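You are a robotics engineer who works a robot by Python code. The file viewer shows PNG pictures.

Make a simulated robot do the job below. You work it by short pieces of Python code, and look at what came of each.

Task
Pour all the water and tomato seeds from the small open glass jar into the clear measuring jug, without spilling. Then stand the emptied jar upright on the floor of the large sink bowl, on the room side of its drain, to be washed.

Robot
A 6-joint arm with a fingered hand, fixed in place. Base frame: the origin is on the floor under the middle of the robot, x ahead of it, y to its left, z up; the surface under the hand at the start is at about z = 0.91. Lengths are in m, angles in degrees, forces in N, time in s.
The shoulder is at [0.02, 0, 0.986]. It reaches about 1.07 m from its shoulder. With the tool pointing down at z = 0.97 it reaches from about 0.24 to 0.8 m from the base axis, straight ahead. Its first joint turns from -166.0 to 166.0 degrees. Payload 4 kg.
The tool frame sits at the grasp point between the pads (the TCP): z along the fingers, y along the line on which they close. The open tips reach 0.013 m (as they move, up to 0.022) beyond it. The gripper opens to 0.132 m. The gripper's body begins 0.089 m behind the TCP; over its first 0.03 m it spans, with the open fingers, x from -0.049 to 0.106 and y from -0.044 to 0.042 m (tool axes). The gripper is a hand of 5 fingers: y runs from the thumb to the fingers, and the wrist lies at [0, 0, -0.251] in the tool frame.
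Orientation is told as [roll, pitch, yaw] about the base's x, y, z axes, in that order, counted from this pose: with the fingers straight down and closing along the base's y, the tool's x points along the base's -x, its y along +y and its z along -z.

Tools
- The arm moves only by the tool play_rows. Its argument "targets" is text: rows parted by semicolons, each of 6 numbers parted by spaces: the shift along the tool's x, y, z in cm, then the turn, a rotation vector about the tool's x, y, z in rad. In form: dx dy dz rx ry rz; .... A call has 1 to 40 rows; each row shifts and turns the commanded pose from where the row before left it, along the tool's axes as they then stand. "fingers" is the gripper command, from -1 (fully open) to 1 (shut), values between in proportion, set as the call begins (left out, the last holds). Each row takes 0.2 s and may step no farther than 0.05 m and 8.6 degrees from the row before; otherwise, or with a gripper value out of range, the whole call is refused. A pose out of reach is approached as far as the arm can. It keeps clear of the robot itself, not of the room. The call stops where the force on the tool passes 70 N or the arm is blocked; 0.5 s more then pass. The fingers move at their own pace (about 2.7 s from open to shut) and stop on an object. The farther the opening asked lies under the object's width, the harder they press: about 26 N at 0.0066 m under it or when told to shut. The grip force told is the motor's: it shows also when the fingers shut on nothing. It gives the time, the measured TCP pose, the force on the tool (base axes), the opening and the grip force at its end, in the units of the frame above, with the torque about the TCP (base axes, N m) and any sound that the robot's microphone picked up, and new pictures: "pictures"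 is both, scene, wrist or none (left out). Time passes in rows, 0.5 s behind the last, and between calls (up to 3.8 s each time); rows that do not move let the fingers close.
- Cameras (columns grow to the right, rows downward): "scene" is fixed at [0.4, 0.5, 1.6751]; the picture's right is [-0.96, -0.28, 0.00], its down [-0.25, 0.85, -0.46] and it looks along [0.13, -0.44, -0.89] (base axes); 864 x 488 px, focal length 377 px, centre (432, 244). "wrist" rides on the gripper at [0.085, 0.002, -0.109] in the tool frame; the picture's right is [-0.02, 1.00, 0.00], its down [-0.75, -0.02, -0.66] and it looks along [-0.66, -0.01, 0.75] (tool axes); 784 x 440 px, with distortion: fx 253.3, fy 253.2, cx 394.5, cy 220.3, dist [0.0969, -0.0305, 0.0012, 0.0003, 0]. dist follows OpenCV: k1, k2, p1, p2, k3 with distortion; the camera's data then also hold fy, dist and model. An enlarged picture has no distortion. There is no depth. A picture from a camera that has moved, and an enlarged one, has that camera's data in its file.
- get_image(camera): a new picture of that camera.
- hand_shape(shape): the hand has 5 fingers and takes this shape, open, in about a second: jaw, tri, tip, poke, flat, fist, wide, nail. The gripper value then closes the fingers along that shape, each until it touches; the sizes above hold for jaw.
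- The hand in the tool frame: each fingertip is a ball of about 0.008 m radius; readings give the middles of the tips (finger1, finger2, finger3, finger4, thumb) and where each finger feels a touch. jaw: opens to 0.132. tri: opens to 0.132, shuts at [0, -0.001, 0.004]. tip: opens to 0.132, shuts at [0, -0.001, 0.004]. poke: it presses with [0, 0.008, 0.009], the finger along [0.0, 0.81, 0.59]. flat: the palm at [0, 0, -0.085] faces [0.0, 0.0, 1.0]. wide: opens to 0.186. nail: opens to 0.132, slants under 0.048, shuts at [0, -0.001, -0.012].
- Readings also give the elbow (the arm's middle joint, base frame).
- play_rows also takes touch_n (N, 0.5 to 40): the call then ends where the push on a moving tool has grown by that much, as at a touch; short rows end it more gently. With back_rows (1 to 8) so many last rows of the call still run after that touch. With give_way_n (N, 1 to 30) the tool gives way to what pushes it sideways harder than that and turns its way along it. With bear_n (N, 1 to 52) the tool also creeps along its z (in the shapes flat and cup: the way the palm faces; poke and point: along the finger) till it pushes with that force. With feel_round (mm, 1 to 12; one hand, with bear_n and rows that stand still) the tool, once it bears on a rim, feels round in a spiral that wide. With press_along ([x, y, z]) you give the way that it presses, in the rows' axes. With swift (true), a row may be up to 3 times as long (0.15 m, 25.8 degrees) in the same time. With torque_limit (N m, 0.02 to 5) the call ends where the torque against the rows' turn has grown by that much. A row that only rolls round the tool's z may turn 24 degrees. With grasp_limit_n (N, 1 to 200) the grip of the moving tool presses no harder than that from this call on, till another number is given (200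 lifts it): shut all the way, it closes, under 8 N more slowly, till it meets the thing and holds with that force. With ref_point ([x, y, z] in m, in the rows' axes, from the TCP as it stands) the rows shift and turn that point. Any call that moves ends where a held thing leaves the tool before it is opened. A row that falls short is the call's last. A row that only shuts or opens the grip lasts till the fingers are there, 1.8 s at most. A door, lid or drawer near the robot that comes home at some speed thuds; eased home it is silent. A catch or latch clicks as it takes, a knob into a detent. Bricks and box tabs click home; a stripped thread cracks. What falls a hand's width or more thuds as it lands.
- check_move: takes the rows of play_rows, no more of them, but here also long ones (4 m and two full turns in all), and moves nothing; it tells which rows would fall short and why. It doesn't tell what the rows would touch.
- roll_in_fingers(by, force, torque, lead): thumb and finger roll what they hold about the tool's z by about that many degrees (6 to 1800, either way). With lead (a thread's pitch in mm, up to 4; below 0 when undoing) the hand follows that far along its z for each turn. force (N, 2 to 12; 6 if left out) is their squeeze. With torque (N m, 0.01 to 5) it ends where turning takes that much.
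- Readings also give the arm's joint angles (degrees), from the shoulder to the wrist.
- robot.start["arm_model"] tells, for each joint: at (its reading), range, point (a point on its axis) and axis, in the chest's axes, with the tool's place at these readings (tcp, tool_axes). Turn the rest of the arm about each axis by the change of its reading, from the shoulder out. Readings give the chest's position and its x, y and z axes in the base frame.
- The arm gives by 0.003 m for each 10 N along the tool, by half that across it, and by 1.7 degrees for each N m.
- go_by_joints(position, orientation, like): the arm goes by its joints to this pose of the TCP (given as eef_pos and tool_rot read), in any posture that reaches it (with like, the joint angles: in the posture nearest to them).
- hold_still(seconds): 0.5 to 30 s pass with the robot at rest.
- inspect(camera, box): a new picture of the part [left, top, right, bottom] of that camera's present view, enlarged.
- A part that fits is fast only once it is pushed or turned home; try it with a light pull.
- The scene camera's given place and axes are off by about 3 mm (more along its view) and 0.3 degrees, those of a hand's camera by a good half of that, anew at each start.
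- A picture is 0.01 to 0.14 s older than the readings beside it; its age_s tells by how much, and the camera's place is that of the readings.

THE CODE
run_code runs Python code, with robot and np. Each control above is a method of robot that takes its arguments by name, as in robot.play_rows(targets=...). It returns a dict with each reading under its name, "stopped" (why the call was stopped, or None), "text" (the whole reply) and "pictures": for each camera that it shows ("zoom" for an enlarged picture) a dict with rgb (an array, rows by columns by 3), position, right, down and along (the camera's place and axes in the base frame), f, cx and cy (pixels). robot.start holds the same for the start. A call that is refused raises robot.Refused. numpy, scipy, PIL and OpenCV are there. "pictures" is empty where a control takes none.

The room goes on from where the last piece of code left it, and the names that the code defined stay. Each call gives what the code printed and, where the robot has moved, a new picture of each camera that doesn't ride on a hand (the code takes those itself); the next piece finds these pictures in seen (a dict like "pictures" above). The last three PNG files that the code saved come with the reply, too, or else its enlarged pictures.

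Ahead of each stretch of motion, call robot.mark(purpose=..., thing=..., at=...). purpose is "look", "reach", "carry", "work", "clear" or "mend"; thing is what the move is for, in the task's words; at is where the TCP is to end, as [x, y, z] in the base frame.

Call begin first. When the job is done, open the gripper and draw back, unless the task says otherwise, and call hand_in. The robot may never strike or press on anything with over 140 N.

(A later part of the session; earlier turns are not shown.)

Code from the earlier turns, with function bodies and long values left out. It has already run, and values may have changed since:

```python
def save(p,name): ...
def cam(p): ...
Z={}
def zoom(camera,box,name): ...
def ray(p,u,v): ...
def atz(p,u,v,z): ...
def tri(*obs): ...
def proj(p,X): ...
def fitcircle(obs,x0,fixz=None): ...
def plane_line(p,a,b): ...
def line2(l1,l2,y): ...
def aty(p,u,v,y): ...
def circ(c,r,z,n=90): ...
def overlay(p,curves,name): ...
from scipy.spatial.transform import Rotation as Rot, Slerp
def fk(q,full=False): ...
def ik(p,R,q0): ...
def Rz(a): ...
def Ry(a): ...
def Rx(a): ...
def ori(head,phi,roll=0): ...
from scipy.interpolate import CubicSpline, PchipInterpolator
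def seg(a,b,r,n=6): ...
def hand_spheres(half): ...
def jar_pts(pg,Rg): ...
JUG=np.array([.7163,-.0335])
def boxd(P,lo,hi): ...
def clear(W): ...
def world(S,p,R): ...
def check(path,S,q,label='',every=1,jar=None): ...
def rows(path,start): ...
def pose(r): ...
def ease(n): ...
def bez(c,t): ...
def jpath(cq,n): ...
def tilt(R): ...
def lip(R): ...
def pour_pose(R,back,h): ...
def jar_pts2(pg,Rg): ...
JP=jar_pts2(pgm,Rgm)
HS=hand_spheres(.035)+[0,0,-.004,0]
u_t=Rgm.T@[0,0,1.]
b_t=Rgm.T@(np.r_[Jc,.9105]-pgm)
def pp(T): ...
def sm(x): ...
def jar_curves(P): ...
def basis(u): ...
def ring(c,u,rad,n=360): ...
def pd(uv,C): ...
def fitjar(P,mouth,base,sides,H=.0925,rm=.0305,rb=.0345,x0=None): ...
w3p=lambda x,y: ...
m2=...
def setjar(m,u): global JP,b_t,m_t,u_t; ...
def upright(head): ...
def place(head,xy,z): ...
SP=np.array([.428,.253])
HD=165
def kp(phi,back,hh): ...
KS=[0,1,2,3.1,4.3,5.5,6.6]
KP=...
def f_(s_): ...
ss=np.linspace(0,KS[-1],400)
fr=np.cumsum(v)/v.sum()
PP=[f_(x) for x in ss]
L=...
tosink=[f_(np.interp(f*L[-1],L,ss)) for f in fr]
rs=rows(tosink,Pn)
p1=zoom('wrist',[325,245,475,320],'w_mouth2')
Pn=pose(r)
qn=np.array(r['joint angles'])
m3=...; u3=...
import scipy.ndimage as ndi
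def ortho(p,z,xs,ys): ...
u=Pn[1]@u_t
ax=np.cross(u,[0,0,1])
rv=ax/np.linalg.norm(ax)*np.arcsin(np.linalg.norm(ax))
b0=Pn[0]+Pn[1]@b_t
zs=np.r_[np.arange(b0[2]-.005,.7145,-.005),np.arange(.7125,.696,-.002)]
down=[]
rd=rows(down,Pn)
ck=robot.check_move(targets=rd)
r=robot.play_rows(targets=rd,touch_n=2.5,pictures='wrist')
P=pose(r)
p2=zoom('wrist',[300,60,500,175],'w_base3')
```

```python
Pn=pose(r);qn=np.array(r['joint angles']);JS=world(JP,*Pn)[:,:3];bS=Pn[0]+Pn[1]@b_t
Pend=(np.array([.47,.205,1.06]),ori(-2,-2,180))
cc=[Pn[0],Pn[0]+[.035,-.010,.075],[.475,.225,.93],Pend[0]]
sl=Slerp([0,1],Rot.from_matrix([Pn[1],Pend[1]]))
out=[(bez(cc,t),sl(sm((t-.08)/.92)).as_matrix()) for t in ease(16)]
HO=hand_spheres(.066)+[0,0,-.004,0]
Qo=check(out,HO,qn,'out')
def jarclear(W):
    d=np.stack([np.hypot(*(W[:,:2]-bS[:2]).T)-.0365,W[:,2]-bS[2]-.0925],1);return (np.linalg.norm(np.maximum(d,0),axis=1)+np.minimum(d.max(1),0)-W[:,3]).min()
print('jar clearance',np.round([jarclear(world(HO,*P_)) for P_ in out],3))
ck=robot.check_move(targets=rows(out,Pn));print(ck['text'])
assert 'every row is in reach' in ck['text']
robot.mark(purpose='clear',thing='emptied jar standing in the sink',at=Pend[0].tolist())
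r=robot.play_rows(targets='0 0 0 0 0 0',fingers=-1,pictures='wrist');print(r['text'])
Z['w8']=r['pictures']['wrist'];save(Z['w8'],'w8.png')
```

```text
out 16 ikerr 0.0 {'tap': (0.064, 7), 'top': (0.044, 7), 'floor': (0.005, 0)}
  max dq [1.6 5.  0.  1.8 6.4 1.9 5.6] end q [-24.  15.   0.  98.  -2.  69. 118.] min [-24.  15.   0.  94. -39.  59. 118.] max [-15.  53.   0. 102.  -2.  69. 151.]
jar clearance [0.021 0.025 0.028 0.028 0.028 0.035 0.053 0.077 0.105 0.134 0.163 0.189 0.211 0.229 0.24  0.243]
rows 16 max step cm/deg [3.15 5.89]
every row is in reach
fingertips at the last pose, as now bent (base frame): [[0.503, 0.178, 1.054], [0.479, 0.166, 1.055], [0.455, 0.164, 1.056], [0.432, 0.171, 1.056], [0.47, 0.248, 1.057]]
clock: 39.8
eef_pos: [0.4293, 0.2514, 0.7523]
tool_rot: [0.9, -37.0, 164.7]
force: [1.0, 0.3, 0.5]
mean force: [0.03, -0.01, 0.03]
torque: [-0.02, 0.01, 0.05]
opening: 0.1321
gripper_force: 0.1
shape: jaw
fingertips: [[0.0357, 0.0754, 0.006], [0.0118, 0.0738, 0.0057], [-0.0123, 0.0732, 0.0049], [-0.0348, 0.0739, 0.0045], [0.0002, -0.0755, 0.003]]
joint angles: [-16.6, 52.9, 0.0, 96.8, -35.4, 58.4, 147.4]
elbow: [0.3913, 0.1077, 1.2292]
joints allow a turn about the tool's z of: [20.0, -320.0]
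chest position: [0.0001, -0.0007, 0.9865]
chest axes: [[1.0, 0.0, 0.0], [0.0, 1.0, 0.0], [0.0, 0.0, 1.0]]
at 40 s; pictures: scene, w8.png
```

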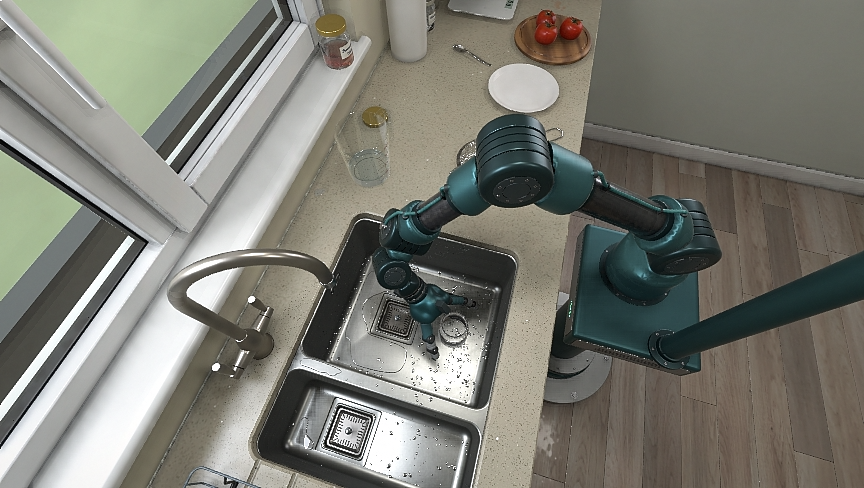

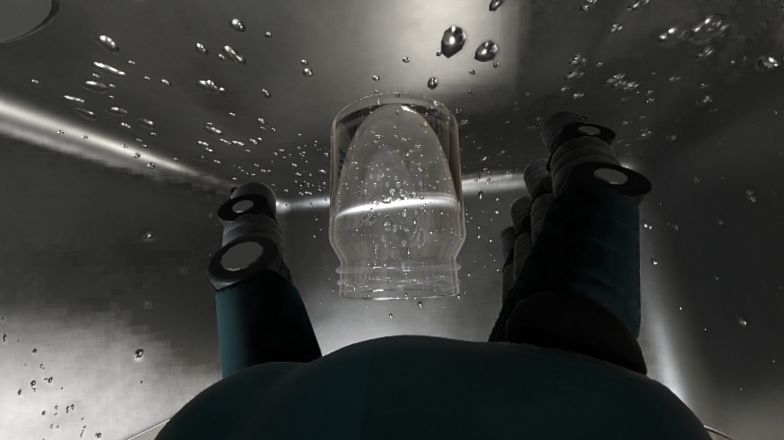

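```python
r=robot.play_rows(targets=rows(out,pose(r)),pictures='wrist');print(r['text'])
Z['w9']=r['pictures']['wrist'];save(Z['w9'],'w9.png')
p=zoom('scene',[340,255,520,400],'s_end')
overlay(p,[(circ(bS,.0355,bS[2],40),(255,0,0)),(circ(bS,.031,bS[2]+.0925,40),(255,255,0))],'s_end.png')
p=zoom('scene',[290,90,430,215],'s_end2');overlay(p,[(circ(JUG,.0403,.913,24),(0,255,255))],'s_end2.png')
```

```text
rows 16 max step cm/deg [3.15 5.89]
clock: 43.3
eef_pos: [0.4699, 0.2048, 1.059]
tool_rot: [-0.1, -2.0, 178.4]
force: [0.0, -0.3, -0.8]
torque: [-0.01, -0.04, -0.02]
opening: 0.1321
gripper_force: 0.0
shape: jaw
fingertips: [[0.0357, 0.0754, 0.006], [0.0118, 0.0738, 0.0057], [-0.0123, 0.0732, 0.0049], [-0.0348, 0.0739, 0.0045], [-0.0002, -0.0773, 0.0027]]
joint angles: [-23.7, 15.0, 0.0, 98.0, -2.4, 68.7, 117.6]
elbow: [0.1618, 0.0635, 1.4122]
joints allow a turn about the tool's z of: [50.0, -290.0]
chest position: [0.0001, -0.0007, 0.9865]
chest axes: [[1.0, 0.0, 0.0], [0.0, 1.0, 0.0], [0.0, 0.0, 1.0]]
s_end (488, 864, 3) {'position': array([0.4   , 0.5   , 1.6751]), 'right': array([-0.9605, -0.2781,  0.    ]), 'down': array([-0.2468,  0.8525, -0.4607]), 'along': array([ 0.1281, -0.4425, -0.8875]), 'f': 1268.2, 'cx': 438.7, 'cy': -37.0, 'age_s': 0.043}
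s_end2 (488, 864, 3) {'position': array([0.4   , 0.5   , 1.6751]), 'right': array([-0.9605, -0.2781,  0.    ]), 'down': array([-0.2468,  0.8525, -0.4607]), 'along': array([ 0.1281, -0.4425, -0.8875]), 'f': 1471.1, 'cx': 713.1, 'cy': 601.2, 'age_s': 0.043}
at 43 s; pictures: scene, w9.png, s_end.png, s_end2.png
```

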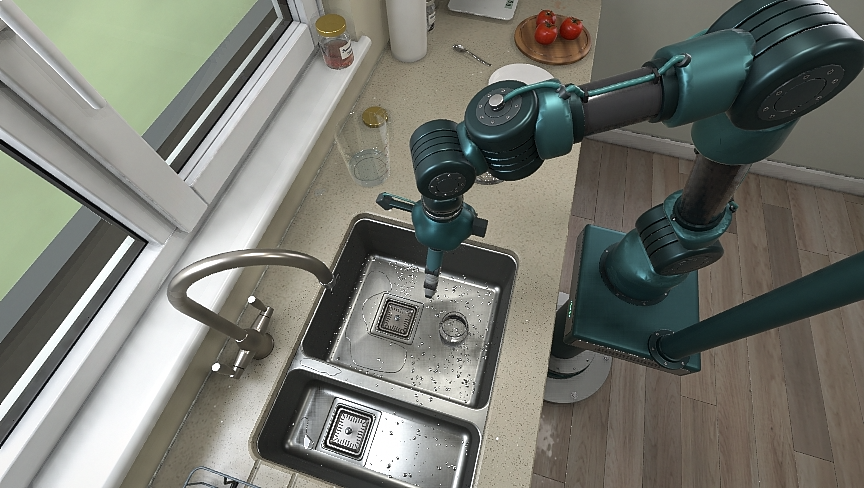

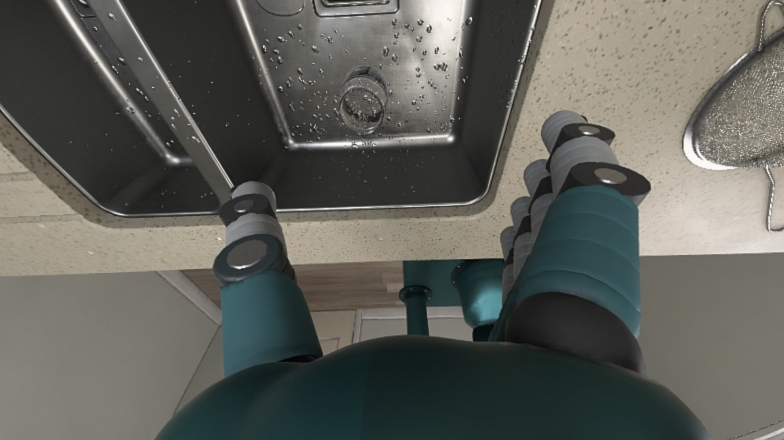

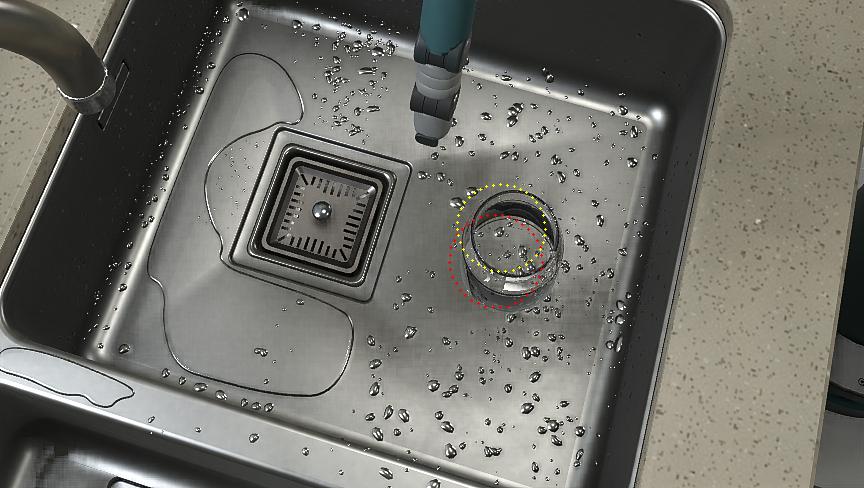

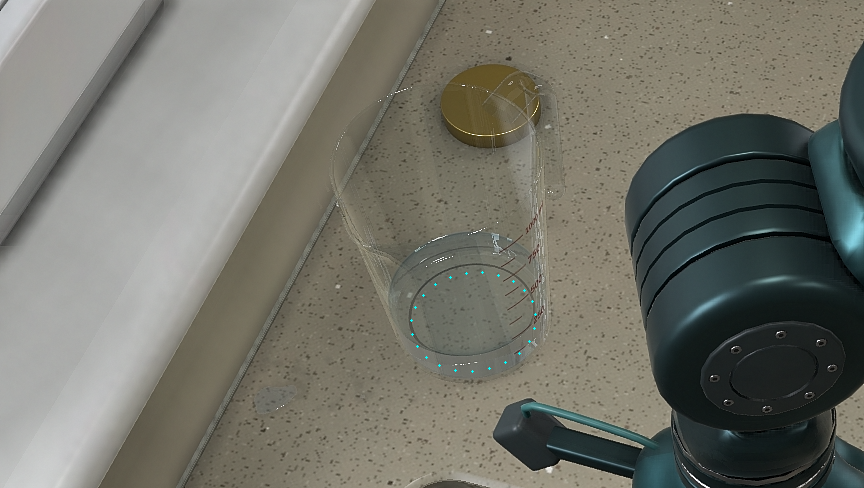

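Request:
hand_in()

```text
Handed in.
```

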